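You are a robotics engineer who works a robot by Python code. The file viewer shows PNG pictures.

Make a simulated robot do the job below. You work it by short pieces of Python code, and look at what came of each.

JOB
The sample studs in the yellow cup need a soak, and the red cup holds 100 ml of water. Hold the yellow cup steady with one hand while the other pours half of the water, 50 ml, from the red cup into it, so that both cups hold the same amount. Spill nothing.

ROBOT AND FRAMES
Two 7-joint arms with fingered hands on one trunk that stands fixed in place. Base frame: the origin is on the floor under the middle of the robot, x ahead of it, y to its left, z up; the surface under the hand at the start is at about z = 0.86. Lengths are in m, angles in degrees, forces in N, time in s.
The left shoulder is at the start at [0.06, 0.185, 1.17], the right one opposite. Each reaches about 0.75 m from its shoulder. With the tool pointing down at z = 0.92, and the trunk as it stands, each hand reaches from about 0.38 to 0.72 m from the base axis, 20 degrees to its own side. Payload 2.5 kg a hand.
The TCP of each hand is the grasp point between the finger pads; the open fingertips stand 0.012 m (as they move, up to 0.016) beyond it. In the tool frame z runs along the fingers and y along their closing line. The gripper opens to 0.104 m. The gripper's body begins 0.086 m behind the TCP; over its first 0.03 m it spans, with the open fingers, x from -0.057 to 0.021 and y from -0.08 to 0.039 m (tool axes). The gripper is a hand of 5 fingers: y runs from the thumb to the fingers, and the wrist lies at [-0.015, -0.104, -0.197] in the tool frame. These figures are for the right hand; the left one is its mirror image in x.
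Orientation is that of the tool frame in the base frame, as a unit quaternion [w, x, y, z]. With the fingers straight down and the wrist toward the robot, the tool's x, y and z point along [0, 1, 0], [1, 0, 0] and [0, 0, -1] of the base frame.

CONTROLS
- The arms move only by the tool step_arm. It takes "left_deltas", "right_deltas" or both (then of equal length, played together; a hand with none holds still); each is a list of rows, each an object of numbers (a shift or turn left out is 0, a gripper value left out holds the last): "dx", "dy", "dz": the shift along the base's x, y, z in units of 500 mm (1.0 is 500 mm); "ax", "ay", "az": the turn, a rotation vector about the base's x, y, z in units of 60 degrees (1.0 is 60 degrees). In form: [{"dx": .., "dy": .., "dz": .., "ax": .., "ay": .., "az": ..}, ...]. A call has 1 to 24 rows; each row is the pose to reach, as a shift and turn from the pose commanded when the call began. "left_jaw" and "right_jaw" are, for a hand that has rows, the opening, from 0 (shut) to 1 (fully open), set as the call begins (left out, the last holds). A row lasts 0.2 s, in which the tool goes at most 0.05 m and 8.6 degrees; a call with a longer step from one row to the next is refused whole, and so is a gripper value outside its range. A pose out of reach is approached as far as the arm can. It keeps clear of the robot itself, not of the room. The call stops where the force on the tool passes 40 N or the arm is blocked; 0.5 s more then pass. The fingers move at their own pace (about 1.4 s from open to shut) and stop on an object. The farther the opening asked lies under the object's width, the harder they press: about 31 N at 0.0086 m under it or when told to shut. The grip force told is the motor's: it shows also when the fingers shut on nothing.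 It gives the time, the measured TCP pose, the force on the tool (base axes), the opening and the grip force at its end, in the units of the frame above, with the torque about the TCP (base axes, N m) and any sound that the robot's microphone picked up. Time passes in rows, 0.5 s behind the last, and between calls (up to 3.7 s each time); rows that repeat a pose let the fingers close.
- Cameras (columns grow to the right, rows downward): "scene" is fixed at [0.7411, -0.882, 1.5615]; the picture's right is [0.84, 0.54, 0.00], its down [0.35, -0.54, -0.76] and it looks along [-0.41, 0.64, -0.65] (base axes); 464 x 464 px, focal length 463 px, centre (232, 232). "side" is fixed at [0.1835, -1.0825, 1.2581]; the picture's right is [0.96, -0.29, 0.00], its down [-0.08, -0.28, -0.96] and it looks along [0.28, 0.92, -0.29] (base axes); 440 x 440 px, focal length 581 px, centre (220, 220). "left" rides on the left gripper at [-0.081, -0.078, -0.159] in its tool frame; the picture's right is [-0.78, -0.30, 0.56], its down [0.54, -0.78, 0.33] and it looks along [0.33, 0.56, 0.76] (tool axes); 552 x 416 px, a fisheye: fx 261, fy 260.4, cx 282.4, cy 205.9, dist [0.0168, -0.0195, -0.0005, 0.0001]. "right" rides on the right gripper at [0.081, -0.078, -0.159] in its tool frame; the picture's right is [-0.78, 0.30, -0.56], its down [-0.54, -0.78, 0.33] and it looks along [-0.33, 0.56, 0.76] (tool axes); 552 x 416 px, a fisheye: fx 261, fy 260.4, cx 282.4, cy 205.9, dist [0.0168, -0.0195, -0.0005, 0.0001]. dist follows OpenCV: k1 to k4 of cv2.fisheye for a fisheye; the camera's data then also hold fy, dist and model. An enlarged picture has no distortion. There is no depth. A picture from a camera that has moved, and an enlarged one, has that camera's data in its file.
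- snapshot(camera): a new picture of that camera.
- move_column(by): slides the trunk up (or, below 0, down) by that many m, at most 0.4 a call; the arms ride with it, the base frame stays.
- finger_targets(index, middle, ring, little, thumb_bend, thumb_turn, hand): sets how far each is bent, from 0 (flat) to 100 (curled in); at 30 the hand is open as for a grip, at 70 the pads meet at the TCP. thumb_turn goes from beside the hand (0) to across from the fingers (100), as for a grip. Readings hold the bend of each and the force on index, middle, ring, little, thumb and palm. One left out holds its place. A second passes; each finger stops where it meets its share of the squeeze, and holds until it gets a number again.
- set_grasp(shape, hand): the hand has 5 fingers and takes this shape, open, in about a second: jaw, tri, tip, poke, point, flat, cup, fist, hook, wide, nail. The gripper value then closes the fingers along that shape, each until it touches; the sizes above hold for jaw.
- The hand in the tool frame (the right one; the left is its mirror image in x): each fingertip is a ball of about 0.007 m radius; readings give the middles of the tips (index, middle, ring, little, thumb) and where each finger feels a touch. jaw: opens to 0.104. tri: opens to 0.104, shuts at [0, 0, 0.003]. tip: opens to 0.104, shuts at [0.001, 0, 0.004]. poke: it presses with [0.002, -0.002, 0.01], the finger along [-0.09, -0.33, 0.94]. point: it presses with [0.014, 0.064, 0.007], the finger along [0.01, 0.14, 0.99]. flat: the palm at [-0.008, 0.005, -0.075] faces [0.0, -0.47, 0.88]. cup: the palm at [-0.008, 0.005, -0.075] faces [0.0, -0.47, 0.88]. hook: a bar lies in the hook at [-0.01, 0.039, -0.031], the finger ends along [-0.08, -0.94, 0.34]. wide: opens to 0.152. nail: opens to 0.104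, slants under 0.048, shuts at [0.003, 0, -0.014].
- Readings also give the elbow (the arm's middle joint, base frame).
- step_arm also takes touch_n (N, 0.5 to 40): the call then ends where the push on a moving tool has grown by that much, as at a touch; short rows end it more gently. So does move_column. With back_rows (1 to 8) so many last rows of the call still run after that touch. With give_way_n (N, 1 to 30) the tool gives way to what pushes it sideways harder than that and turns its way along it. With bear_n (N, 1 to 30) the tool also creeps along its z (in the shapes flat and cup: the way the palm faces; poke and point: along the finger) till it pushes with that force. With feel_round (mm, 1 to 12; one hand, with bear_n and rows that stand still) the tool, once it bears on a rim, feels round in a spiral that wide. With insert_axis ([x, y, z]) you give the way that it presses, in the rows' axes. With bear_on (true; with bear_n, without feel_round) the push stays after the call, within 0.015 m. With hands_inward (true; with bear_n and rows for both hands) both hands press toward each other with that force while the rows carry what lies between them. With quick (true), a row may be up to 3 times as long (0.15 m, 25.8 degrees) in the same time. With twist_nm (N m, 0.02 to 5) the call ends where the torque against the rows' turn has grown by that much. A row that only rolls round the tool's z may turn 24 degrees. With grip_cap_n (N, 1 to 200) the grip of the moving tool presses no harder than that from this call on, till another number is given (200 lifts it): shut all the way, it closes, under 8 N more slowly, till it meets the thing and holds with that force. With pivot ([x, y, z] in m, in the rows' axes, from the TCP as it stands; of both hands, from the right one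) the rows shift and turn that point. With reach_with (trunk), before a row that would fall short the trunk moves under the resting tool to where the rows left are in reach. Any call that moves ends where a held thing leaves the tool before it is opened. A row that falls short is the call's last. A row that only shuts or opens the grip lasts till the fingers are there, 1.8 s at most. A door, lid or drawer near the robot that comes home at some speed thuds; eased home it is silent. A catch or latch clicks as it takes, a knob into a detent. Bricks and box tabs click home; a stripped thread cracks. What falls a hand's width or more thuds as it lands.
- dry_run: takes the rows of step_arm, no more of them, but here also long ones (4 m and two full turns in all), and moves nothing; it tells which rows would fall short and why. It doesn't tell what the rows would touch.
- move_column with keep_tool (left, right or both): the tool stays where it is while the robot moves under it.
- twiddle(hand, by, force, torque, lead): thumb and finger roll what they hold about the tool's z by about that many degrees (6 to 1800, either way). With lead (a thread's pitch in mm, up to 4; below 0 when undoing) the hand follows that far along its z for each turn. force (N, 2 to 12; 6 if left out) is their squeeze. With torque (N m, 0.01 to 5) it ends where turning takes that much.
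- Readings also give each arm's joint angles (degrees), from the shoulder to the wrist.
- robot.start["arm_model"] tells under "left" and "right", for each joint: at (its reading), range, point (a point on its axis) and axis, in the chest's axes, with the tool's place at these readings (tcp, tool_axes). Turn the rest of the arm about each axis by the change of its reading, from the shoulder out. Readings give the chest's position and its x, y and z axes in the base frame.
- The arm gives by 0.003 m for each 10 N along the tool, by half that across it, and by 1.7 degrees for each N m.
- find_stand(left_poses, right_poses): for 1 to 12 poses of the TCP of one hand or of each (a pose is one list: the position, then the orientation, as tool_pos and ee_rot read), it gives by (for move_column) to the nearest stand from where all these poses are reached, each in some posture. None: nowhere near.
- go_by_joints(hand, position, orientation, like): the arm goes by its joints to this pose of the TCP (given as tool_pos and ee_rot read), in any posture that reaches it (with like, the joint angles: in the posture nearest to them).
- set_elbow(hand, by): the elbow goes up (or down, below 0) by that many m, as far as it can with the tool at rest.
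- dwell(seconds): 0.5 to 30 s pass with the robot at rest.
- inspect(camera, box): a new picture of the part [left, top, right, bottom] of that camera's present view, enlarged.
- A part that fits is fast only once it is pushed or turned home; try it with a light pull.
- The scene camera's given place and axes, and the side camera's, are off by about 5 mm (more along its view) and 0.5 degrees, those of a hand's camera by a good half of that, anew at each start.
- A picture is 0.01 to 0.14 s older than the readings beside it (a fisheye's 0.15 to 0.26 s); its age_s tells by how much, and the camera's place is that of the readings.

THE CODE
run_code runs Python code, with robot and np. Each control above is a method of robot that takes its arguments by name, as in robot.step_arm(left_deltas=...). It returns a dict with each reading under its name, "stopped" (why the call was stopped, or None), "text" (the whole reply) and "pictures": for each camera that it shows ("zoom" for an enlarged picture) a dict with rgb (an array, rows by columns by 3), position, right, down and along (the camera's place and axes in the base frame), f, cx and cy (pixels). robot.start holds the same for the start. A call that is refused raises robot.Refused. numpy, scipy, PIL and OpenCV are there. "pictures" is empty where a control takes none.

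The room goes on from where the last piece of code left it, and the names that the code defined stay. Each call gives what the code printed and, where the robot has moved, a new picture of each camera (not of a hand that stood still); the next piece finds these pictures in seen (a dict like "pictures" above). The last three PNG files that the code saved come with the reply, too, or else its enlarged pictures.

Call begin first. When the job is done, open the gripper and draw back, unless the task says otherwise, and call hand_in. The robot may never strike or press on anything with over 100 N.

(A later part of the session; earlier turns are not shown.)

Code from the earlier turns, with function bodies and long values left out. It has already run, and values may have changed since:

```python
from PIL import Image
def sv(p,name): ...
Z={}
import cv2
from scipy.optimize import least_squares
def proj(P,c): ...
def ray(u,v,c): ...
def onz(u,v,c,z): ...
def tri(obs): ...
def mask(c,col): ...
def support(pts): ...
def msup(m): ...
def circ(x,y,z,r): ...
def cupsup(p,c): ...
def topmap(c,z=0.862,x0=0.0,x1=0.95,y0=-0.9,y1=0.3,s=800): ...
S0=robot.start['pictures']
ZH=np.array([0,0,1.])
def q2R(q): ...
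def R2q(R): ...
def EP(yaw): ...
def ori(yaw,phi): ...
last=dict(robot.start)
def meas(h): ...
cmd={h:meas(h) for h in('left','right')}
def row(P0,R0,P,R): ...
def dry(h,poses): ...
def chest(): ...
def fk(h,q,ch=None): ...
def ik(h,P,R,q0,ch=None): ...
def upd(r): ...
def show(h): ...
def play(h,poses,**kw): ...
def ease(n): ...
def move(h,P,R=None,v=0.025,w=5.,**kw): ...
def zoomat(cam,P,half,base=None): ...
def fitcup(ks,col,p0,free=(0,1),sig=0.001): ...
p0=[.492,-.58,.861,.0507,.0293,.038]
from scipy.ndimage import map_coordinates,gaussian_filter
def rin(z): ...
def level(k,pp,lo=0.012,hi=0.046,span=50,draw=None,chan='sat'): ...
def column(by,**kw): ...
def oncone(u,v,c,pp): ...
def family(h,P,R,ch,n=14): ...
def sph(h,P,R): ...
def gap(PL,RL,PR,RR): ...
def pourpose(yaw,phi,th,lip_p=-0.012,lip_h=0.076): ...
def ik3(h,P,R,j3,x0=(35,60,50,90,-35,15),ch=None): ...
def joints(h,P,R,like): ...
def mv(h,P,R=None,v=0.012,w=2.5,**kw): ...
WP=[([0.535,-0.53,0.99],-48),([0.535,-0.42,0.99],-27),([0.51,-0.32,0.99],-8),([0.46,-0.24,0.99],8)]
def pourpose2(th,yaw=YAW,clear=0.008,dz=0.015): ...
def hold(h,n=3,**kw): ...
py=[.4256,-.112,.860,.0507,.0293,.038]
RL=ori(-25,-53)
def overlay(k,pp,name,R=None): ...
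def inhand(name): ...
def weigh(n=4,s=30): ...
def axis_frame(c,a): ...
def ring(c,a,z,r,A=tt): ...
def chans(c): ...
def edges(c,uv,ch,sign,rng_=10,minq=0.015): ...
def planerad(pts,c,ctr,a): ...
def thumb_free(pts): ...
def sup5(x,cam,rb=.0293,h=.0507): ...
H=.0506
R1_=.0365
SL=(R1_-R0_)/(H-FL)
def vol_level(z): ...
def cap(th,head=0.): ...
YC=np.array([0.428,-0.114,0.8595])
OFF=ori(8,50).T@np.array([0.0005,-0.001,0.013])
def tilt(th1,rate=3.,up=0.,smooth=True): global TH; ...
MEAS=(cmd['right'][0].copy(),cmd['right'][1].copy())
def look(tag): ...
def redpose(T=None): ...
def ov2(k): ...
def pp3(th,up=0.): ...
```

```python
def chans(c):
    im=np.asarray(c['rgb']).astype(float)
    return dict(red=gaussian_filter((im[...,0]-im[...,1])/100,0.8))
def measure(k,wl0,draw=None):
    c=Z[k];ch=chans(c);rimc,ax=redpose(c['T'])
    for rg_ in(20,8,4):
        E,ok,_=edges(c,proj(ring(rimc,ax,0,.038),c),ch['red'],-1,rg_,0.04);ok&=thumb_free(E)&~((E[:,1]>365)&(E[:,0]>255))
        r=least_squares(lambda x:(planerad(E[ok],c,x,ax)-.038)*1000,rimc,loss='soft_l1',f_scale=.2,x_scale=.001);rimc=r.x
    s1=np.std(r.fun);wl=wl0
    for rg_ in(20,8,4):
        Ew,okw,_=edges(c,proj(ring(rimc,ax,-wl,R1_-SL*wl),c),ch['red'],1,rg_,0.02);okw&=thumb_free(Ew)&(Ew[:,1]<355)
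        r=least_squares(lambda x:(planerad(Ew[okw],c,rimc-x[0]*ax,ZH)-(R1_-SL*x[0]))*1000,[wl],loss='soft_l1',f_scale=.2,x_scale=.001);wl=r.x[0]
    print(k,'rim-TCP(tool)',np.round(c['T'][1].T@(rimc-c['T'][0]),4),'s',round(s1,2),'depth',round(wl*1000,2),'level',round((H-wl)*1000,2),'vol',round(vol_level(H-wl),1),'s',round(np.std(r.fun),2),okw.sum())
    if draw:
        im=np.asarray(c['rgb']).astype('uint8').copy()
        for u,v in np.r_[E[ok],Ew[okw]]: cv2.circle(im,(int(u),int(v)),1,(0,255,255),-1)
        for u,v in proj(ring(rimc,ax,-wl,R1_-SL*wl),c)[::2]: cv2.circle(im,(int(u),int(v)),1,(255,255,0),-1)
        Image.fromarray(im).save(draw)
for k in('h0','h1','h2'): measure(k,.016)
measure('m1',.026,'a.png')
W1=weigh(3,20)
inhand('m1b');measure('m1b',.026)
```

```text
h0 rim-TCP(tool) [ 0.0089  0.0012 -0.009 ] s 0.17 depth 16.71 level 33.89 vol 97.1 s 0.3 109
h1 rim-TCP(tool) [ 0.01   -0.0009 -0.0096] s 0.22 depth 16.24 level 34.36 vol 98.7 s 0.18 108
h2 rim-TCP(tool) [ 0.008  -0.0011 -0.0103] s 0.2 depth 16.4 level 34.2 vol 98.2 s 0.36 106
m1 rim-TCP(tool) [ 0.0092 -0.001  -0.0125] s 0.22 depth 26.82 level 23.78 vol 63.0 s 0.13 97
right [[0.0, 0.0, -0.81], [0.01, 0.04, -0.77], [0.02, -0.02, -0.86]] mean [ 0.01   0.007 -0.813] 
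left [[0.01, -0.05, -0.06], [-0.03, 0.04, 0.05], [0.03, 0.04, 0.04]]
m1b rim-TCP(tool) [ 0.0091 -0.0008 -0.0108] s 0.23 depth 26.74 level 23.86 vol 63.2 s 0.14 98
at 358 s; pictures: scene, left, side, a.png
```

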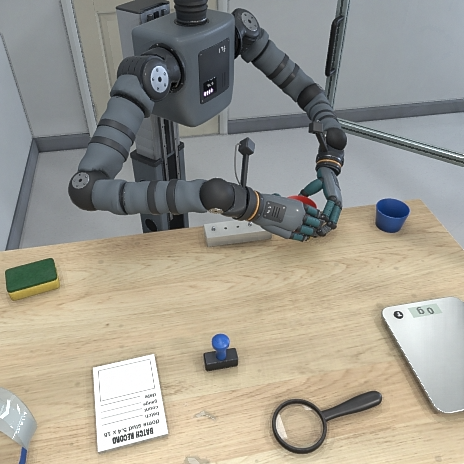

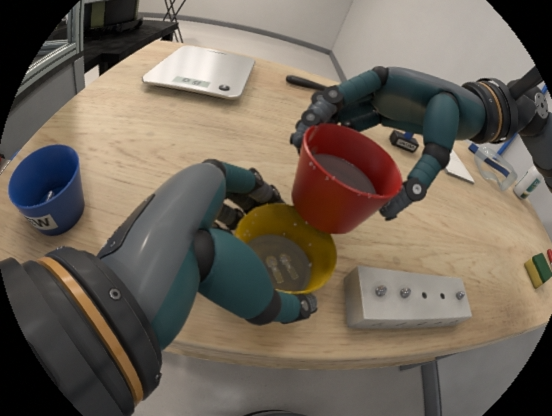

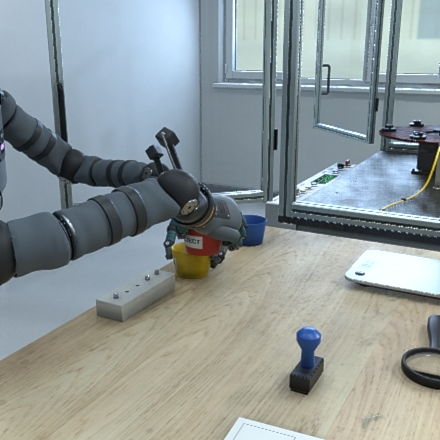

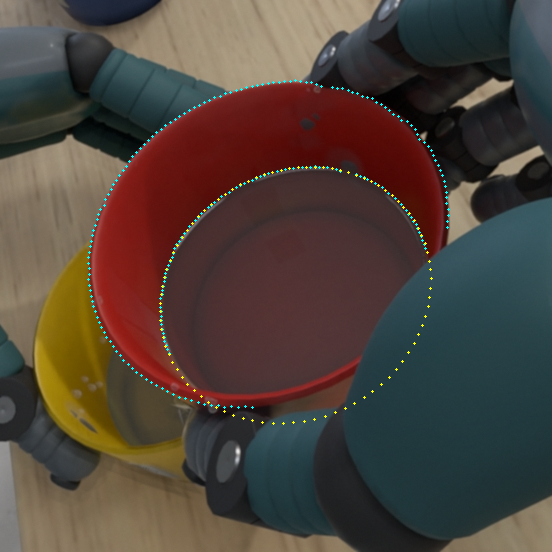

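```python
def pour_to(th,wait=6):
    tilt(20,rate=6,up=0.0);tilt(36,rate=5,up=-0.002)
    tilt(th,rate=3,up=-0.002)
    Z['Lc']=robot.inspect(camera='left',box=[200,110,400,310])['pictures']['zoom']
    print('tilt',np.degrees(np.arccos(redpose()[1][2])))
    robot.dwell(seconds=wait)
    Z['Ld']=robot.inspect(camera='left',box=[200,110,400,310])['pictures']['zoom']
    inhand('Rt')
    tilt(26,rate=6,up=-0.001);robot.dwell(seconds=2)
    tilt(13,rate=6,up=0.001);tilt(0,rate=6,up=0.002);robot.dwell(seconds=4)
    Image.fromarray(np.hstack([Z['Lc']['rgb'],Z['Ld']['rgb']]).astype('uint8')).save('a.png')
pour_to(43.8)
inhand('m2');measure('m2',.031,'b.png');show('left')
```

```text
right t 362.6 pos [ 0.4335 -0.1464  0.9634] err mm [1.3 0.  0.3] deg [ 0.18 -0.27 -0.35] F [-0.2, 0.1, -1.6] w 0.0641 gf 15.0 ff [6.2, 7.4, 0.0, 0.0, 13.5, 0.1] q [28.0, 60.7, -24.8, 120.6, 70.5, -61.2, 43.4] stopped None
right t 367.6 pos [ 0.431  -0.1384  0.9618] err mm [-0.  -0.4 -1.4] deg [ 0.27 -0.23 -0.02] F [-0.9, 0.2, -1.1] w 0.0641 gf 14.5 ff [6.2, 7.4, 0.0, 0.0, 13.6, 0.0] q [40.1, 53.8, -34.6, 126.4, 55.0, -79.0, 49.7] stopped None
right t 371.6 pos [ 0.4317 -0.1355  0.9626] err mm [ 1.1 -0.7 -0.3] deg [ 0.08 -0.34 -0.14] F [0.0, 1.1, -0.8] w 0.0641 gf 15.1 ff [6.2, 7.4, 0.0, 0.0, 13.6, 0.0] q [45.7, 49.2, -40.2, 127.8, 48.2, -88.2, 50.9] stopped None
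tilt 43.76888078772857
right t 383.0 pos [ 0.433  -0.1435  0.9631] err mm [ 1.3 -0.7 -0.2] deg [-0.1  -0.34 -0.2 ] F [-0.4, 0.4, -0.8] w 0.064 gf 15.2 ff [5.8, 8.3, 0.0, 0.0, 13.8, 0.0] q [32.8, 58.3, -28.2, 123.1, 63.9, -68.2, 46.4] stopped None
right t 388.6 pos [ 0.433  -0.1526  0.9619] err mm [ 0.1 -1.2 -0.2] deg [-0.03 -0.29 -0.23] F [-0.5, -0.4, -0.8] w 0.0641 gf 14.8 ff [6.4, 7.5, 0.1, 0.0, 13.8, 0.0] q [22.6, 62.8, -21.7, 117.1, 79.3, -54.3, 37.5] stopped None
right t 391.8 pos [ 0.4326 -0.1603  0.9568] err mm [-1.5 -0.4 -0.9] deg [-0.14 -0.01 -0.13] F [-0.6, -0.2, -0.5] w 0.0641 gf 15.1 ff [6.4, 7.5, 0.0, 0.1, 13.9, 0.0] q [13.4, 61.2, -15.1, 109.0, 97.1, -48.6, 23.1] stopped None
m2 rim-TCP(tool) [ 0.0088  0.0002 -0.011 ] s 0.24 depth 30.8 level 19.8 vol 50.5 s 0.1 98
left t 391.8 pos [ 0.4281 -0.114   0.8972] err mm [ 0.9 -1.2 -0.3] deg [-0.2  -0.    0.01] F [-0.7, 0.1, -0.1] w 0.0631 gf 5.9 ff [2.5, 2.1, 0.9, 0.0, 5.5, 0.0] q [44.5, 25.5, -62.6, 92.6, 74.5, -36.4, 37.4] stopped None
at 396 s; pictures: scene, side, a.png, b.png
```

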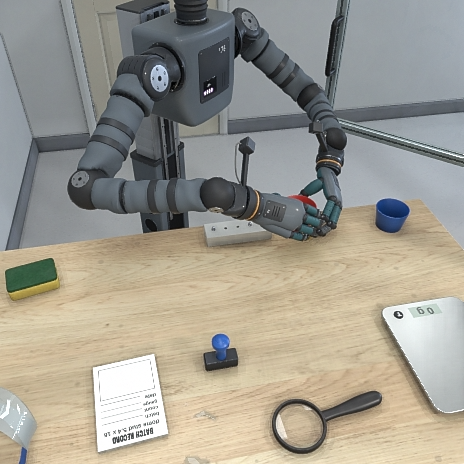

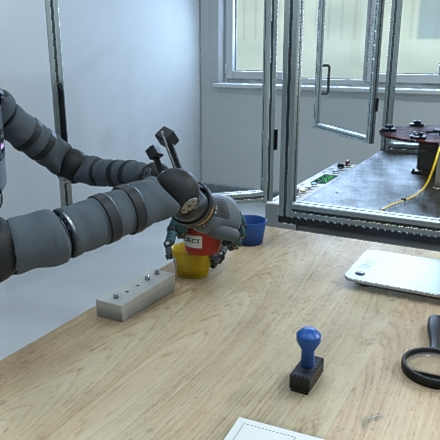

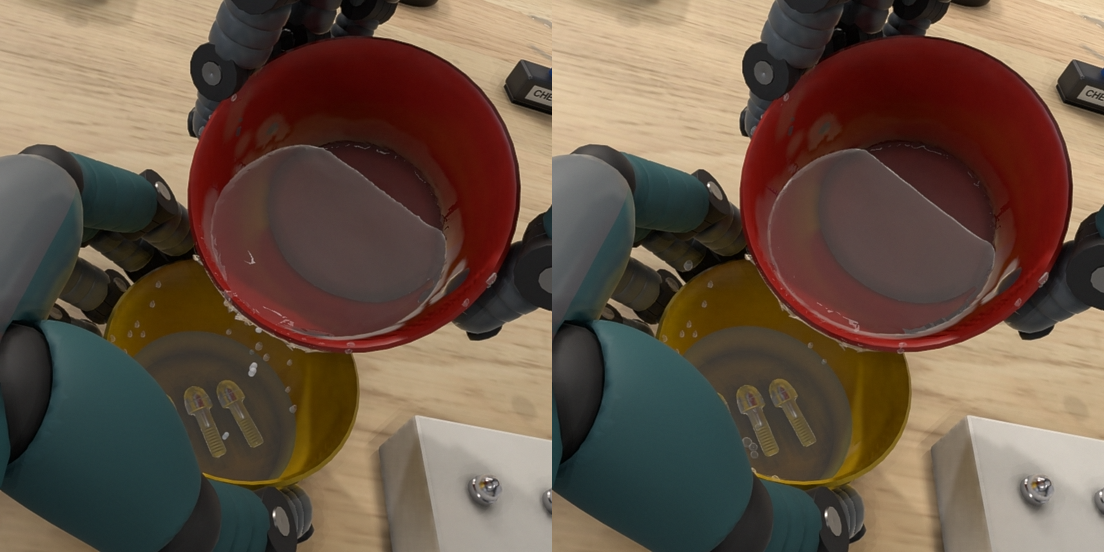

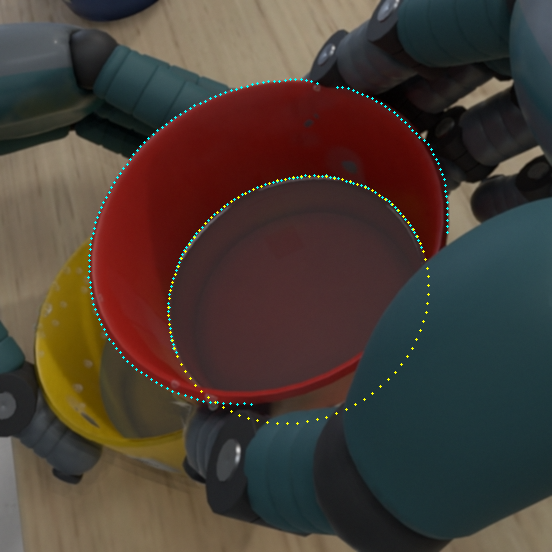

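```python
robot.dwell(seconds=3)
mv('right',*pp3(0,0.025),v=0.004);mv('right',*MEAS,v=0.006);show('right')
W2=weigh(4,25)
inhand('m2b');measure('m2b',.031)
Z['Ly']=zoomat('left',YC+[0,0,.03],70);sv(Z['Ly'],'a.png')
Z['Ry']=zoomat('right',YC+[0,0,.03],50);sv(Z['Ry'],'b.png')
sv(zoomat('side',YC+[0,0,.02],45),'c.png')
```

```text
right t 406.2 pos [ 0.4598 -0.2409  0.9895] err mm [-0.2 -0.9 -0.5] deg [-0.11  0.02 -0.2 ] F [1.1, -0.6, -1.1] w 0.0641 gf 14.8 ff [6.4, 7.5, 0.0, 0.1, 13.8, 0.0] q [20.9, 62.5, -9.8, 92.1, 108.7, -62.8, 10.1] stopped None
right [[0.02, -0.02, -0.7], [-0.07, 0.03, -0.7], [0.04, -0.02, -0.76], [-0.01, 0.02, -0.64]] mean [-0.005  0.002 -0.7  ] 
left [[-0.01, 0.06, -0.03], [0.09, -0.02, -0.05], [0.01, 0.02, 0.06], [0.03, 0.0, -0.04]]
m2b rim-TCP(tool) [ 0.0092 -0.0016 -0.0108] s 0.27 depth 30.69 level 19.91 vol 50.9 s 0.18 98
at 506 s; pictures: scene, right, side, a.png, b.png, c.png
```

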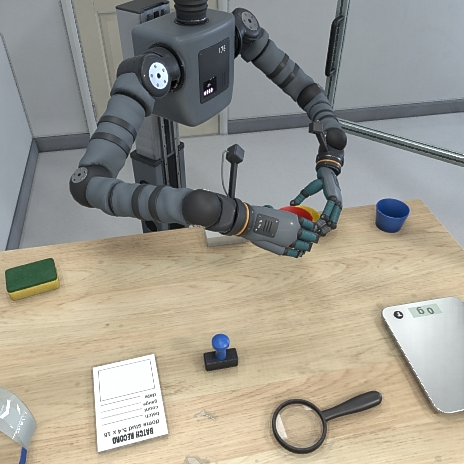

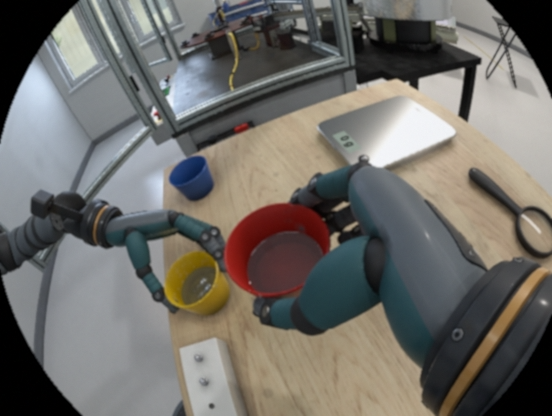

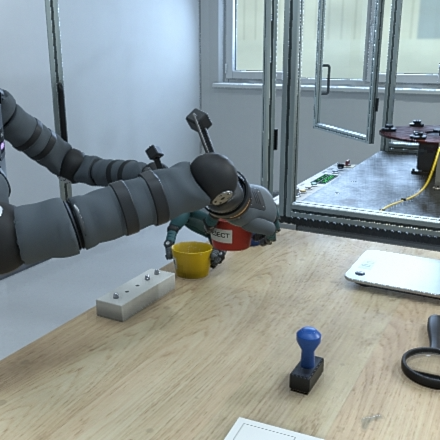

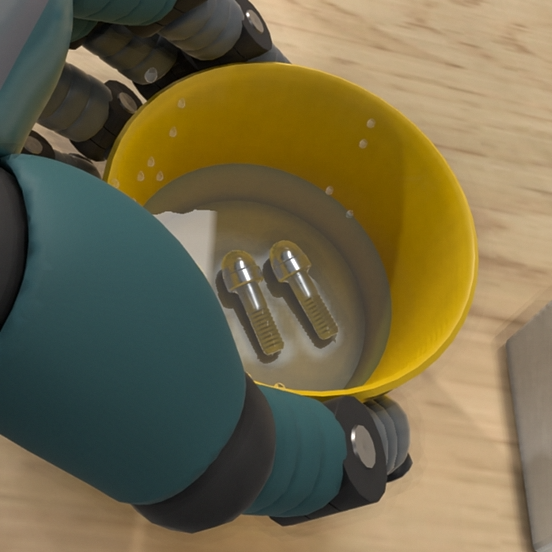

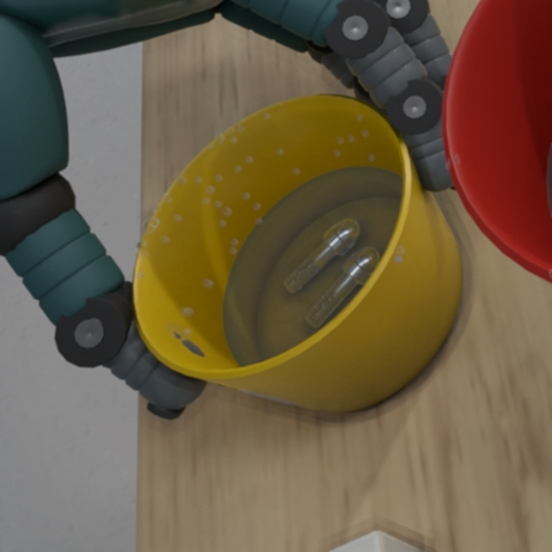

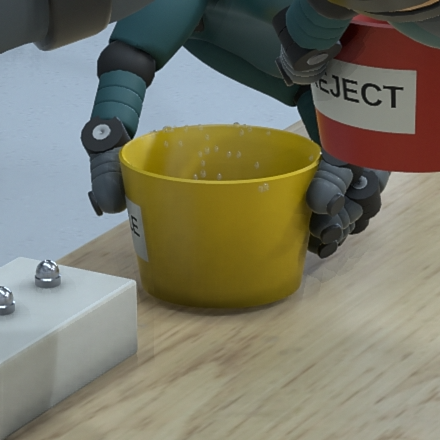

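```python
def measure_gen(k,col,rim0,wl0,rimsel,watsel,draw=None,rt=.038):
    c=Z[k];im=np.asarray(c['rgb']).astype(float)
    if col=='y':
        ch=gaussian_filter(((im[...,0]+im[...,1])/2-im[...,2])/100,0.8)
        chs=gaussian_filter((im.max(2)-im.min(2))/(im.max(2)+1),0.8)
    else: ch=chs=gaussian_filter((im[...,0]-im[...,1])/100,0.8)
    rimc=np.array(rim0,float);ax=ZH
    for rg_ in(20,8,4):
        E,ok,_=edges(c,proj(ring(rimc,ax,0,rt),c),ch,-1,rg_,0.04);ok&=rimsel(E)
        r=least_squares(lambda x:(planerad(E[ok],c,x,ax)-rt)*1000,rimc,loss='soft_l1',f_scale=.2,x_scale=.001);rimc=r.x
    s1=np.std(r.fun);wl=wl0
    for rg_ in(16,8,4):
        Ew,okw,_=edges(c,proj(ring(rimc,ax,-wl,R1_-SL*wl),c),ch,1,rg_,0.02);okw&=watsel(Ew)
        okw&=planerad(Ew,c,rimc,ax)<R1_-0.002
        r=least_squares(lambda x:(planerad(Ew[okw],c,rimc-x[0]*ax,ZH)-(R1_-SL*x[0]))*1000,[wl],loss='soft_l1',f_scale=.2,x_scale=.001);wl=r.x[0]
    print(k,'rim',np.round(rimc,4),'s',round(s1,2),ok.sum(),'level',round((H-wl)*1000,2),'vol',round(vol_level(H-wl),1),'s',round(np.std(r.fun),2),okw.sum())
    if draw:
        im=im.astype('uint8').copy()
        for u,v in np.r_[E[ok],Ew[okw]]: cv2.circle(im,(int(u),int(v)),1,(0,255,255),-1)
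        for u,v in proj(ring(rimc,ax,-wl,R1_-SL*wl),c)[::2]: cv2.circle(im,(int(u),int(v)),1,(255,0,255),-1)
        Image.fromarray(im).save(draw)
    return rimc,wl
selL=lambda E:(E[:,1]<170)|(E[:,0]>395)
measure_gen('Ly','y',[.429,-.112,.910],.031,selL,lambda E:(E[:,1]<195)|(E[:,0]>300),'a.png')
measure_gen('Ry','y',[.426,-.117,.910],.031,lambda E:((E[:,0]<215)|(E[:,1]<150)),lambda E:E[:,0]*0==0,'b.png')
```

```text
Ly rim [ 0.4288 -0.1136  0.9093] s 0.27 118 level 20.02 vol 51.2 s 0.08 90
Ry rim [ 0.4249 -0.1151  0.9086] s 0.27 116 level 20.74 vol 53.4 s 0.12 86
at 506 s; pictures: a.png, b.png
```

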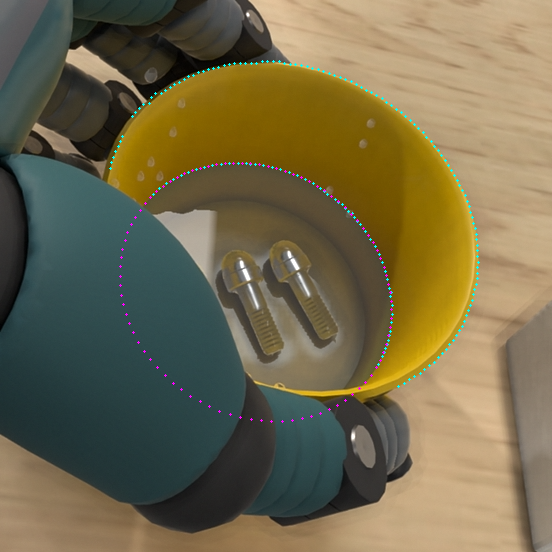

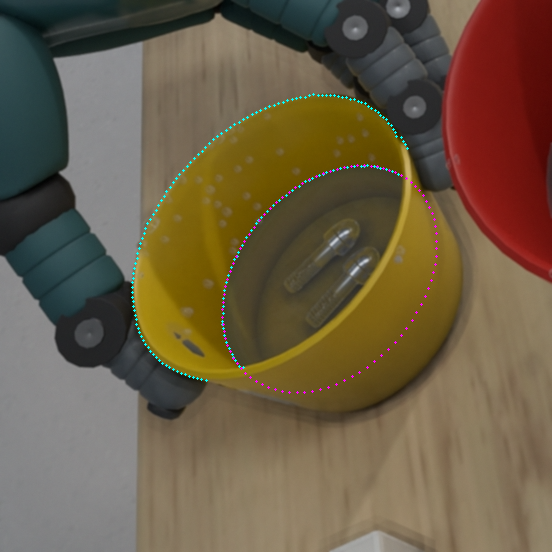

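```python
def meas_same(k,col,rim0,wl0,rimsel,watsel,mode):
    c=Z[k];im=np.asarray(c['rgb']).astype(float)
    chroma=(im.max(2)-im.min(2))
    ch=gaussian_filter(((im[...,0]+im[...,1])/2-im[...,2] if col=='y' else im[...,0]-im[...,1])/100,0.8)
    chs=gaussian_filter(chroma/(im.max(2)+1),0.8) if mode=='sat' else gaussian_filter(chroma/100,0.8)
    rimc=np.array(rim0,float);ax=ZH
    for rg_ in(20,8,4):
        E,ok,_=edges(c,proj(ring(rimc,ax,0,.038),c),ch,-1,rg_,0.04);ok&=rimsel(E)
        rimc=least_squares(lambda x:(planerad(E[ok],c,x,ax)-.038)*1000,rimc,loss='soft_l1',f_scale=.2,x_scale=.001).x
    wl=wl0
    for rg_ in(16,8,4):
        Ew,okw,_=edges(c,proj(ring(rimc,ax,-wl,R1_-SL*wl),c),chs,1,rg_,0.02);okw&=watsel(Ew)&(planerad(Ew,c,rimc,ax)<R1_-0.002)
        wl=least_squares(lambda x:(planerad(Ew[okw],c,rimc-x[0]*ax,ZH)-(R1_-SL*x[0]))*1000,[wl],loss='soft_l1',f_scale=.2,x_scale=.001).x[0]
    return round(vol_level(H-wl),1)
rs=lambda E:thumb_free(E)&~((E[:,1]>365)&(E[:,0]>255));ws=lambda E:thumb_free(E)&(E[:,1]<355)
for mode in('sat','chroma'):
    print(mode,'full',[meas_same(k,'r',redpose(Z[k]['T'])[0],.016,rs,ws,mode) for k in('h1','h2')],'red now',[meas_same(k,'r',redpose(Z[k]['T'])[0],.031,rs,ws,mode) for k in('m2','m2b')],
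      'yellow with studs',meas_same('Ly','y',[.429,-.112,.910],.031,selL,lambda E:(E[:,1]<195)|(E[:,0]>300),mode),meas_same('Ry','y',[.426,-.117,.910],.031,lambda E:((E[:,0]<215)|(E[:,1]<150)),lambda E:E[:,0]*0==0,mode))
```

```text
sat full [np.float64(98.6), np.float64(98.2)] red now [np.float64(50.7), np.float64(51.1)] yellow with studs 51.0 53.1
chroma full [np.float64(98.8), np.float64(98.2)] red now [np.float64(50.6), np.float64(51.0)] yellow with studs 51.2 53.3
at 506 s; pictures: none, as the robot has not moved
```

```python
print('stamp',tri([(107,368,Z['r2']),(222,220,Z['rr'])]))
for P,y in WP[2::-1]:
    mv('right',np.array(P),ori(y,50),v=0.008,w=1.8);show('right')
    if last['stopped']:break
RP=ori(-57,50);PC=np.array([0.4975,-0.588]);off=RP@OFF
PT=np.array([PC[0]-off[0],PC[1]-off[1],0.8963])
print(PT,dry('right',[(PT+[0,0,.09],RP),(PT,RP)]),np.round(ik3('right',PT,RP,-10)[0]))
mv('right',PT+[0,0,.09],RP,v=0.007,w=1.8);show('right')
mv('right',PT+[0,0,.045],RP,v=0.004);show('right')
sv(zoomat('scene',[0.485,-0.55,.9],60),'a.png');sv(zoomat('right',[0.485,-0.55,.9],100),'b.png')
```

```text
stamp (array([ 0.46385319, -0.50415098,  0.93412821]), [array([-1.9, -4.6]), array([-2.9,  3.8])])
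right t 510.1 pos [ 0.5097 -0.3189  0.9899] err mm [-0.3  1.1 -0.1] deg [ 0.26  0.01 -0.31] F [-0.7, 0.3, -0.9] w 0.0628 gf 14.8 ff [5.8, 8.1, 0.0, 0.0, 13.8, 0.0] q [24.1, 62.7, -8.7, 80.1, 104.5, -58.5, 13.0] stopped None
right t 514.4 pos [ 0.5352 -0.4204  0.9896] err mm [ 0.2 -0.4 -0.4] deg [ 0.12  0.18 -0.15] F [-0.8, -0.4, -0.6] w 0.0629 gf 15.1 ff [5.9, 8.0, 0.0, 0.0, 13.7, 0.0] q [25.7, 66.4, -9.1, 69.8, 100.9, -51.1, 18.7] stopped None
right t 519.7 pos [ 0.5361 -0.5303  0.9897] err mm [ 1.1 -0.3 -0.3] deg [ 0.04  0.01 -0.24] F [-0.4, 0.2, -0.4] w 0.0629 gf 15.4 ff [5.9, 8.0, 0.0, 0.0, 13.8, 0.0] q [23.7, 70.2, -8.0, 62.2, 93.3, -41.5, 31.2] stopped None
[ 0.498195   -0.58712423  0.8963    ] every row is in reach
right fingertips at the last pose, as now bent (base frame): [[0.527, -0.62, 0.897], [0.516, -0.623, 0.885], [0.504, -0.628, 0.875], [0.488, -0.64, 0.872], [0.48, -0.556, 0.893]] [ 16.  66. -10.  48. 110. -30.  13.]
right t 523.9 pos [ 0.4999 -0.5865  0.9845] err mm [ 1.7  0.6 -1.8] deg [-0.26 -0.   -0.31] F [-0.1, -1.2, -0.6] w 0.0629 gf 14.9 ff [5.9, 8.1, 0.0, 0.0, 13.7, 0.0] q [5.3, 76.0, 1.8, 61.9, 98.9, -33.7, 33.9] stopped None
right t 527.7 pos [ 0.4972 -0.5877  0.9399] err mm [-1.  -0.6 -1.4] deg [-0.26 -0.   -0.31] F [0.4, -0.1, -1.2] w 0.0629 gf 14.7 ff [6.0, 7.5, 0.0, 0.1, 13.3, 0.0] q [7.9, 69.2, 1.0, 57.4, 98.7, -32.3, 26.2] stopped None
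at 528 s; pictures: scene, right, side, a.png, b.png
```

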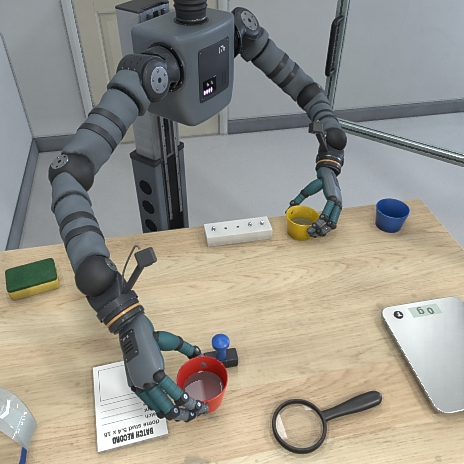

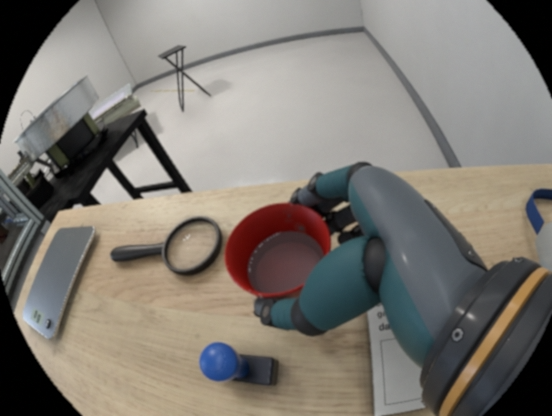

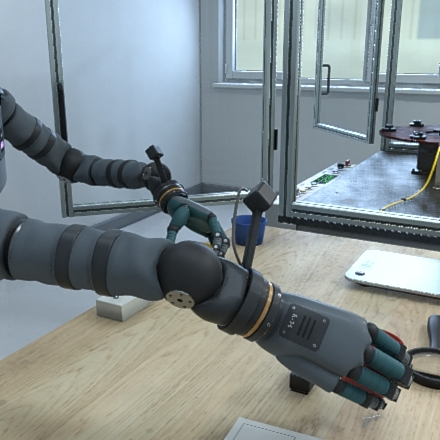

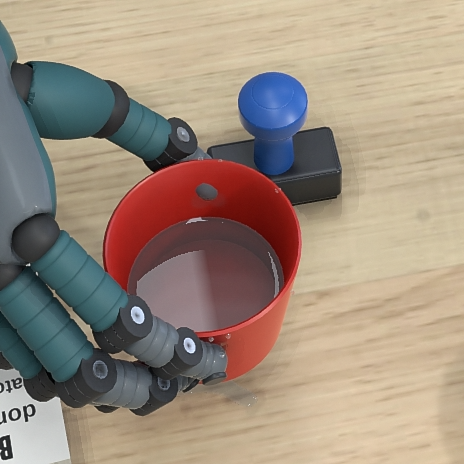

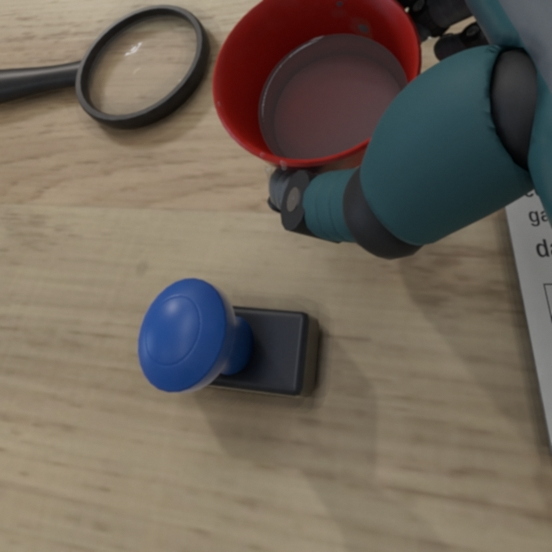

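```python
print('notepad corner',onz(68,352,Z['s4'],0.868))
e,p=EP(-57);PT=PT+0.006*p
mv('right',PT+[0,0,.02],RP,v=0.003,touch_n=3);show('right')
mv('right',PT+[0,0,.004],RP,v=0.002,touch_n=3);show('right')
r=upd(robot.dwell(seconds=3));print(r['right_mean force'])
for i in range(8):
    if r['right_mean force'][2]>-0.25: break
    play('right',[(cmd['right'][0]-[0,0,.0005*j],RP) for j in(1,2,2)])
    r=upd(robot.dwell(seconds=3));print(r['right_tool_pos'],r['right_mean force'],r['right_finger forces'])
sv(zoomat('scene',[0.485,-0.57,.88],60),'a.png');sv(zoomat('right',[0.485,-0.56,.89],100),'b.png')
```

```text
notepad corner [ 0.47501476 -0.65066979  0.868     ]
right t 531.7 pos [ 0.5023 -0.5834  0.9161] err mm [-0.9  0.5 -0.2] deg [-0.26 -0.   -0.31] F [-0.8, -0.4, -1.2] w 0.0644 gf 15.2 ff [5.7, 8.2, 0.0, 0.1, 13.6, 0.0] q [12.2, 65.1, -1.0, 53.6, 97.5, -31.9, 22.2] stopped None
right t 534.5 pos [ 0.5037 -0.5853  0.8999] err mm [ 0.5 -1.4 -0.4] deg [-0.26 -0.   -0.31] F [-0.4, 0.2, 0.1] w 0.0636 gf 15.4 ff [5.7, 8.1, 0.0, 0.1, 13.6, 0.0] q [13.6, 62.5, -0.6, 50.7, 98.1, -32.0, 18.0] stopped None
[-0.08, -0.02, -0.63]
[0.502, -0.5841, 0.8996] [-0.11, -0.08, -0.8] [5.8, 8.1, 0.0, 0.1, 13.6, 0.0]
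[0.5035, -0.5828, 0.8983] [0.04, 0.08, -0.67] [5.9, 8.0, 0.0, 0.0, 13.6, 0.0]
[0.5038, -0.5846, 0.8973] [0.03, -0.2, -0.7] [5.6, 8.1, 0.0, 0.0, 13.6, 0.0]
[0.5016, -0.585, 0.8955] [0.1, 0.02, -0.8] [6.0, 7.9, 0.0, 0.0, 13.8, 0.0]
[0.502, -0.5841, 0.8943] [0.06, 0.01, 0.36] [6.0, 7.7, 0.0, 0.1, 13.7, 0.0]
at 556 s; pictures: scene, right, side, a.png, b.png
```

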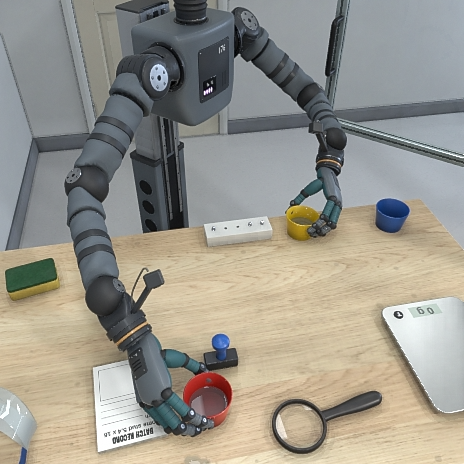

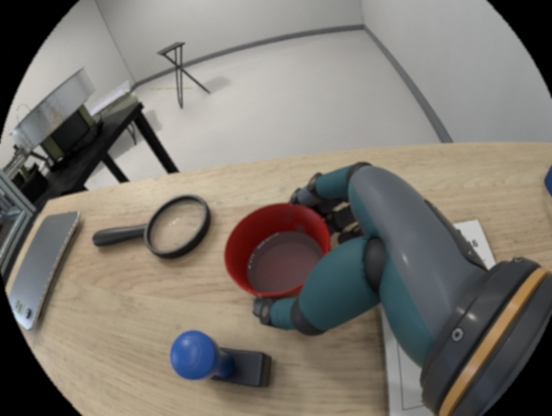

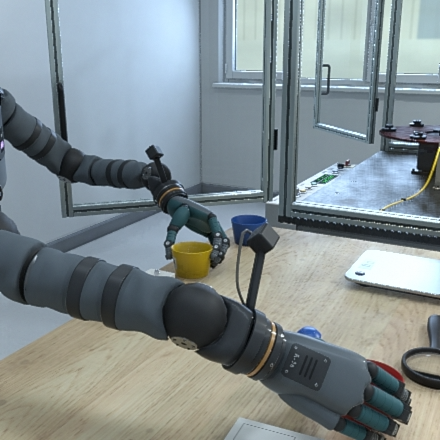

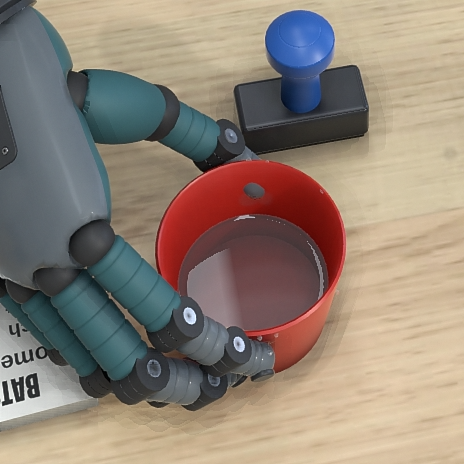

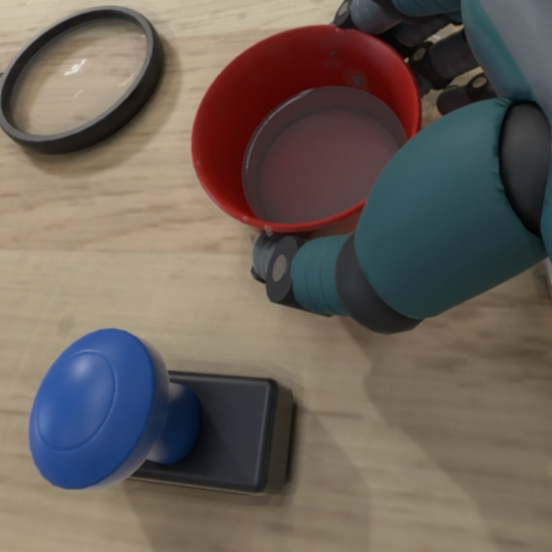

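```python
hold('right',5,right_jaw=0.68,grip_cap_n=6);show('right')
hold('right',8,right_jaw=0.92,grip_cap_n=15);show('right');print(last['right_fingertips'],last.get('right_mean force'))
sv(zoomat('scene',[0.485,-0.57,.88],60),'a.png');sv(zoomat('right',[0.485,-0.56,.89],100),'b.png')
```

```text
right t 557.7 pos [ 0.5021 -0.5839  0.8943] err mm [-1.1 -0.  -1. ] deg [-0.26 -0.   -0.31] F [0.2, -0.6, 0.2] w 0.0726 gf 0.1 ff [0.0, 0.0, 0.1, 0.0, 0.0, 0.0] q [13.7, 61.7, -0.3, 50.1, 98.2, -31.8, 16.8] stopped None
right t 559.9 pos [ 0.502  -0.584   0.8943] err mm [-1.2 -0.1 -1. ] deg [-0.26 -0.   -0.31] F [0.9, -0.6, 0.6] w 0.0959 gf 0.1 ff [0.2, 0.0, 0.0, 0.0, 0.0, 0.0] q [13.7, 61.7, -0.3, 50.1, 98.2, -31.8, 16.8] stopped None
[[0.0061, 0.0505, 0.0054], [-0.0104, 0.0549, 0.0041], [-0.027, 0.0556, 0.0012], [-0.0417, 0.0514, -0.0159], [0.0008, -0.0568, 0.0027]] [0.15, -0.1, 0.03]
at 560 s; pictures: scene, right, side, a.png, b.png
```

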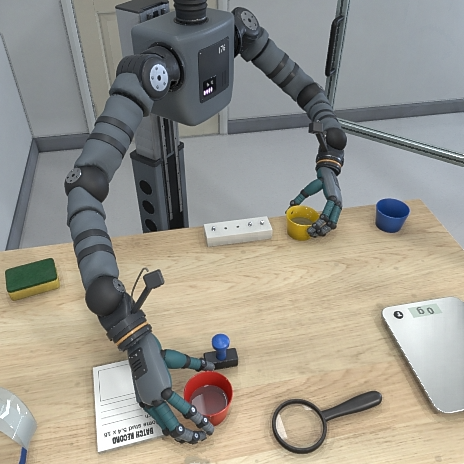

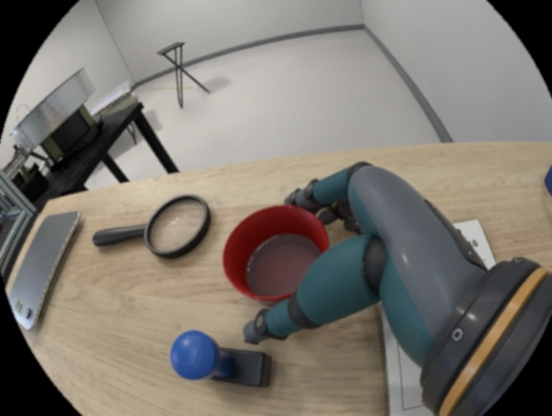

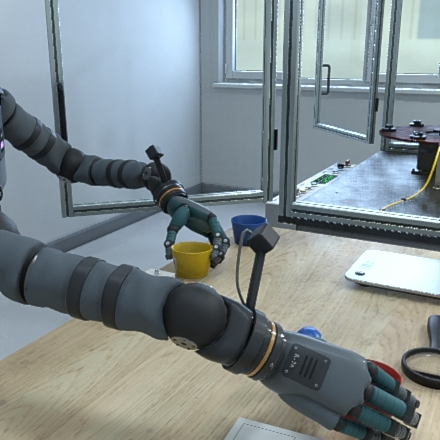

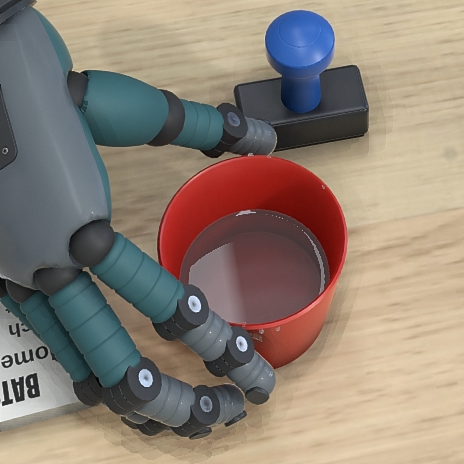

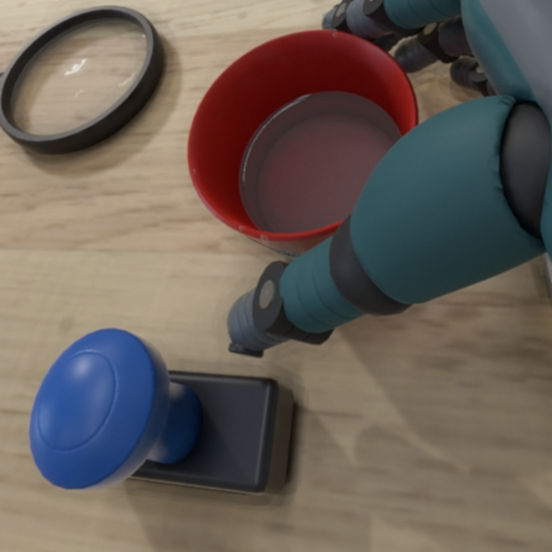

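```python
P=cmd['right'][0]+0.003*e+[0,0,0.002]
mv('right',P,RP,v=0.0012);show('right');print(last['right_fingertips'])
mv('right',P+[0,0,.05]-0.006*p,RP,v=0.003,touch_n=2.5);show('right')
if not last['stopped']:
    mv('right',P+[0,0,.10]-0.006*p,RP,v=0.005);show('right')
    hold('right',4,right_jaw=1.0)
    hold('left',5,left_jaw=0.70);show('left')
    hold('left',8,left_jaw=1.0);show('left');print(last['left_fingertips'])
sv(zoomat('scene',[0.485,-0.57,.88],60),'a.png');sv(zoomat('scene',YC+[0,0,.03],45),'b.png');sv(zoomat('left',YC+[0,0,.03],100),'c.png')
```

```text
right t 561.2 pos [ 0.5053 -0.5883  0.8974] err mm [ 0.4 -1.9  0.1] deg [-0.26 -0.   -0.31] F [0.1, 0.0, -0.2] w 0.0959 gf 0.1 ff [0.1, 0.0, 0.1, 0.0, 0.0, 0.0] q [16.2, 61.3, -0.8, 48.0, 98.1, -32.9, 15.3] stopped None
[[0.0061, 0.0505, 0.0054], [-0.0104, 0.0549, 0.0041], [-0.027, 0.0556, 0.0012], [-0.0417, 0.0514, -0.0159], [0.0008, -0.0568, 0.0027]]
right t 567.5 pos [ 0.5003 -0.5898  0.9488] err mm [ 0.5 -0.2  1.5] deg [-0.26 -0.   -0.31] F [-0.9, 0.0, 0.5] w 0.0959 gf 0.0 ff [0.1, 0.1, 0.0, 0.1, 0.0, 0.0] q [10.6, 70.3, -1.2, 56.5, 99.0, -33.1, 26.6] stopped None
right t 571.1 pos [ 0.5003 -0.5908  0.9967] err mm [ 0.5 -1.2 -0.6] deg [-0.26 -0.   -0.31] F [-0.1, 0.1, 1.1] w 0.0959 gf 0.0 ff [0.0, 0.1, 0.0, 0.1, 0.0, 0.1] q [9.8, 76.5, -0.3, 60.6, 98.1, -36.0, 34.2] stopped None
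left t 574.1 pos [ 0.4281 -0.114   0.8974] err mm [ 0.9 -1.2 -0.1] deg [-0.2  -0.    0.01] F [-0.3, -0.7, 0.3] w 0.073 gf 0.2 ff [0.0, 0.0, 0.1, 0.0, 0.0, 0.0] q [44.4, 25.7, -62.5, 92.6, 74.8, -36.4, 37.1] stopped None
left t 576.3 pos [ 0.4281 -0.114   0.8974] err mm [ 0.9 -1.2 -0.1] deg [-0.2  -0.    0.01] F [0.0, -0.2, -0.4] w 0.0982 gf 0.1 ff [0.0, 0.1, 0.1, 0.0, 0.0, 0.1] q [44.4, 25.7, -62.5, 92.6, 74.8, -36.4, 37.1] stopped None
[[-0.0058, 0.0555, 0.0045], [0.0111, 0.0592, 0.0043], [0.0284, 0.0591, 0.0], [0.0429, 0.0571, -0.0191], [-0.0003, -0.0599, 0.002]]
at 576 s; pictures: scene, right, left, side, a.png, b.png, c.png
```

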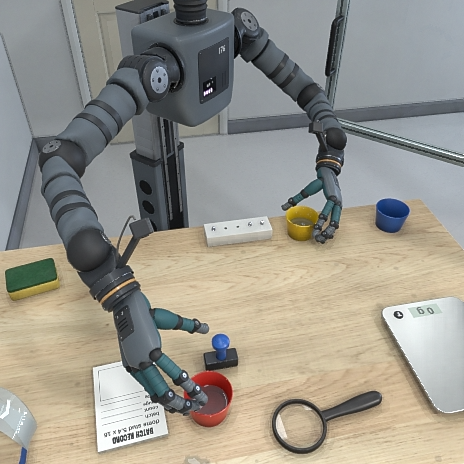

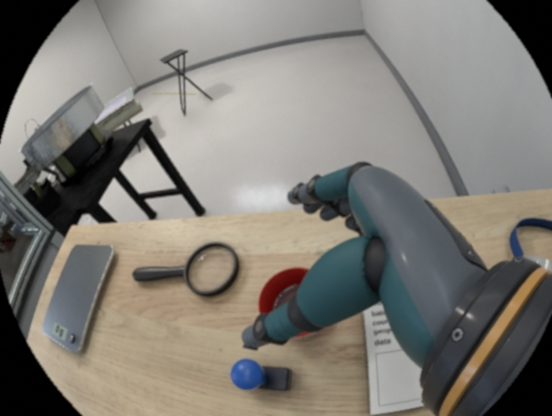

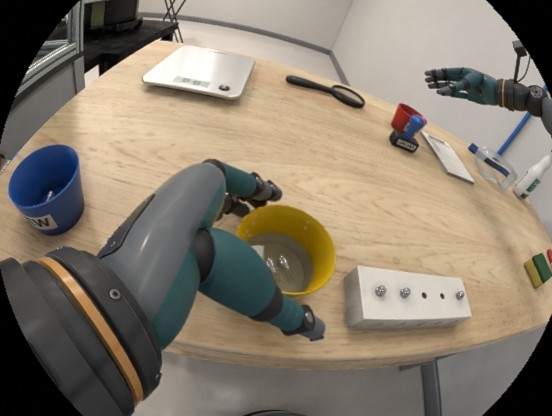

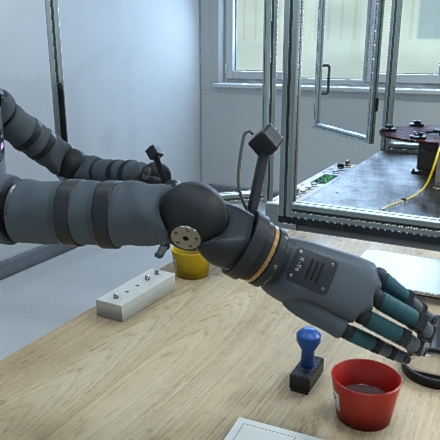

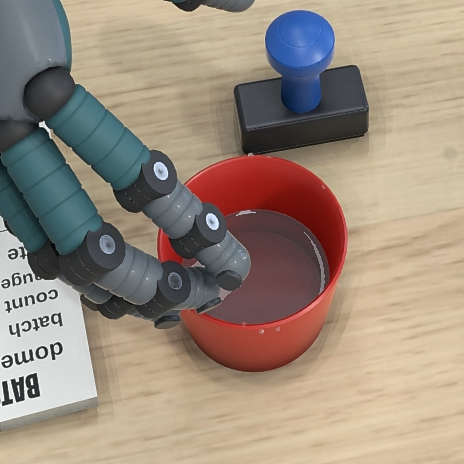

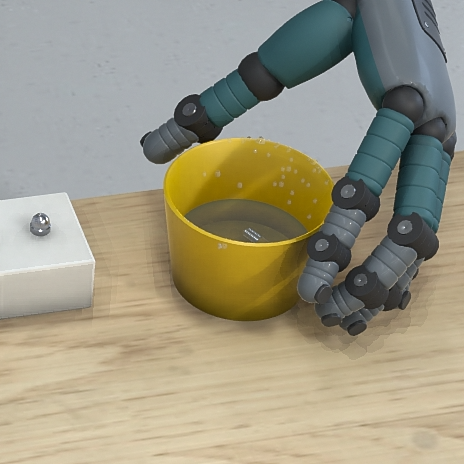

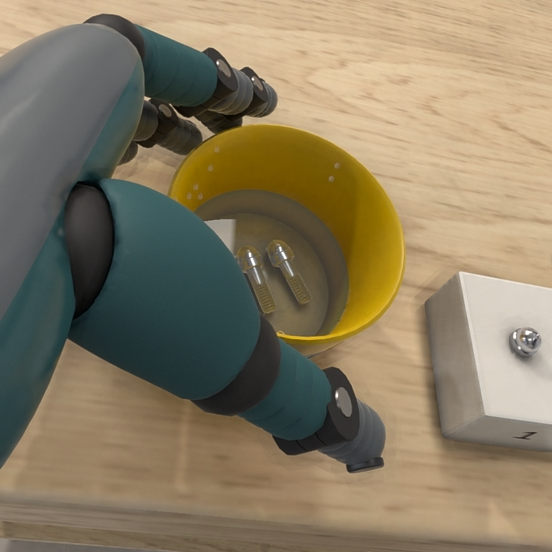

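```python
e,p=EP(-25)
mv('left',cmd['left'][0]+[0,0,.055],RL,v=0.004,touch_n=2.5);show('left')
if not last['stopped']:
    mv('left',cmd['left'][0]+[0,0,.05]+0.04*p,RL,v=0.008);show('left')
    column(0.11);show('left');show('right')
robot.dwell(seconds=2)
Z['fr']=robot.inspect(camera='scene',box=[165,355,251,441])['pictures']['zoom']
Z['fy']=robot.inspect(camera='scene',box=[262,185,342,265])['pictures']['zoom']
Z['fd']=robot.inspect(camera='side',box=[320,340,420,440])['pictures']['zoom']
ppr,er=fitcup(['fr'],'r',[.5,-.585,.86,.0507,.0293,.038],(0,1,2));ppy,ey=fitcup(['fy'],'y',py,(0,1,2))
print('red',ppr,er,'was',fitcup(['sr'],'r',p0,(0,1,2)));print('yellow',ppy,ey,'was',fitcup(['sy'],'y',py,(0,1,2)))
for k,pp in(('fr',ppr),('fy',ppy)):
    l=level(k,pp,lo=.014,hi=.028,span=30);print(k,l,round(vol_level(l[0]/1000),1))
Image.fromarray(np.hstack([Z['fr']['rgb'],Z['fy']['rgb']]).astype('uint8')).save('a.png')
sv(Z['fd'],'b.png')
Image.fromarray(np.hstack([S0['scene']['rgb'],robot.snapshot(camera='scene')['pictures']['scene']['rgb']]).astype('uint8')).save('c.png')
```

```text
left t 581.0 pos [ 0.4272 -0.113   0.9534] err mm [ 0.  -0.2  0.9] deg [-0.2  -0.    0.01] F [0.7, 0.0, -0.5] w 0.0982 gf 0.0 ff [0.0, 0.0, 0.0, 0.1, 0.1, 0.0] q [50.4, 27.2, -61.2, 99.1, 72.7, -41.9, 47.3] stopped None
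left t 583.8 pos [ 0.4451 -0.0769  1.0026] err mm [ 1.  -0.3  0.1] deg [-0.13  0.17  0.02] F [-0.3, -0.5, 0.3] w 0.0982 gf 0.1 ff [0.0, 0.0, 0.0, 0.0, 0.0, 0.0] q [55.4, 32.0, -56.1, 100.4, 82.0, -48.1, 44.6] stopped None
left t 585.7 pos [ 0.4446 -0.0779  1.1116] err mm [0. 0. 0.] deg [0. 0. 0.] F [-0.1, -0.3, 0.2] w 0.0982 gf 0.1 ff [0.0, 0.0, 0.0, 0.0, 0.0, 0.0] q [55.6, 32.1, -56.6, 100.4, 82.1, -47.8, 44.8] stopped None
right t 585.7 pos [ 0.5017 -0.5913  1.1052] err mm [0. 0. 0.] deg [0. 0. 0.] F [0.1, 0.6, -0.4] w 0.1027 gf 0.1 ff [0.0, 0.1, 0.0, 0.1, 0.1, 0.0] q [9.7, 77.0, -1.3, 60.5, 99.5, -35.2, 33.7] stopped None
red [ 0.5032 -0.5818  0.8609  0.0507  0.0293  0.038 ] 0.43 was (array([ 0.4961, -0.5758,  0.8612,  0.0507,  0.0293,  0.038 ]), 0.52)
yellow [ 0.4261 -0.0992  0.8521  0.0507  0.0293  0.038 ] 0.88 was (array([ 0.4258, -0.0994,  0.852 ,  0.0507,  0.0293,  0.038 ]), 1.06)
fr (20.5, array([20.4, 20.6])) 52.7
fy (21.4, array([21.3, 21.4])) 55.5
at 588 s; pictures: scene, right, left, side, a.png, b.png, c.png
```

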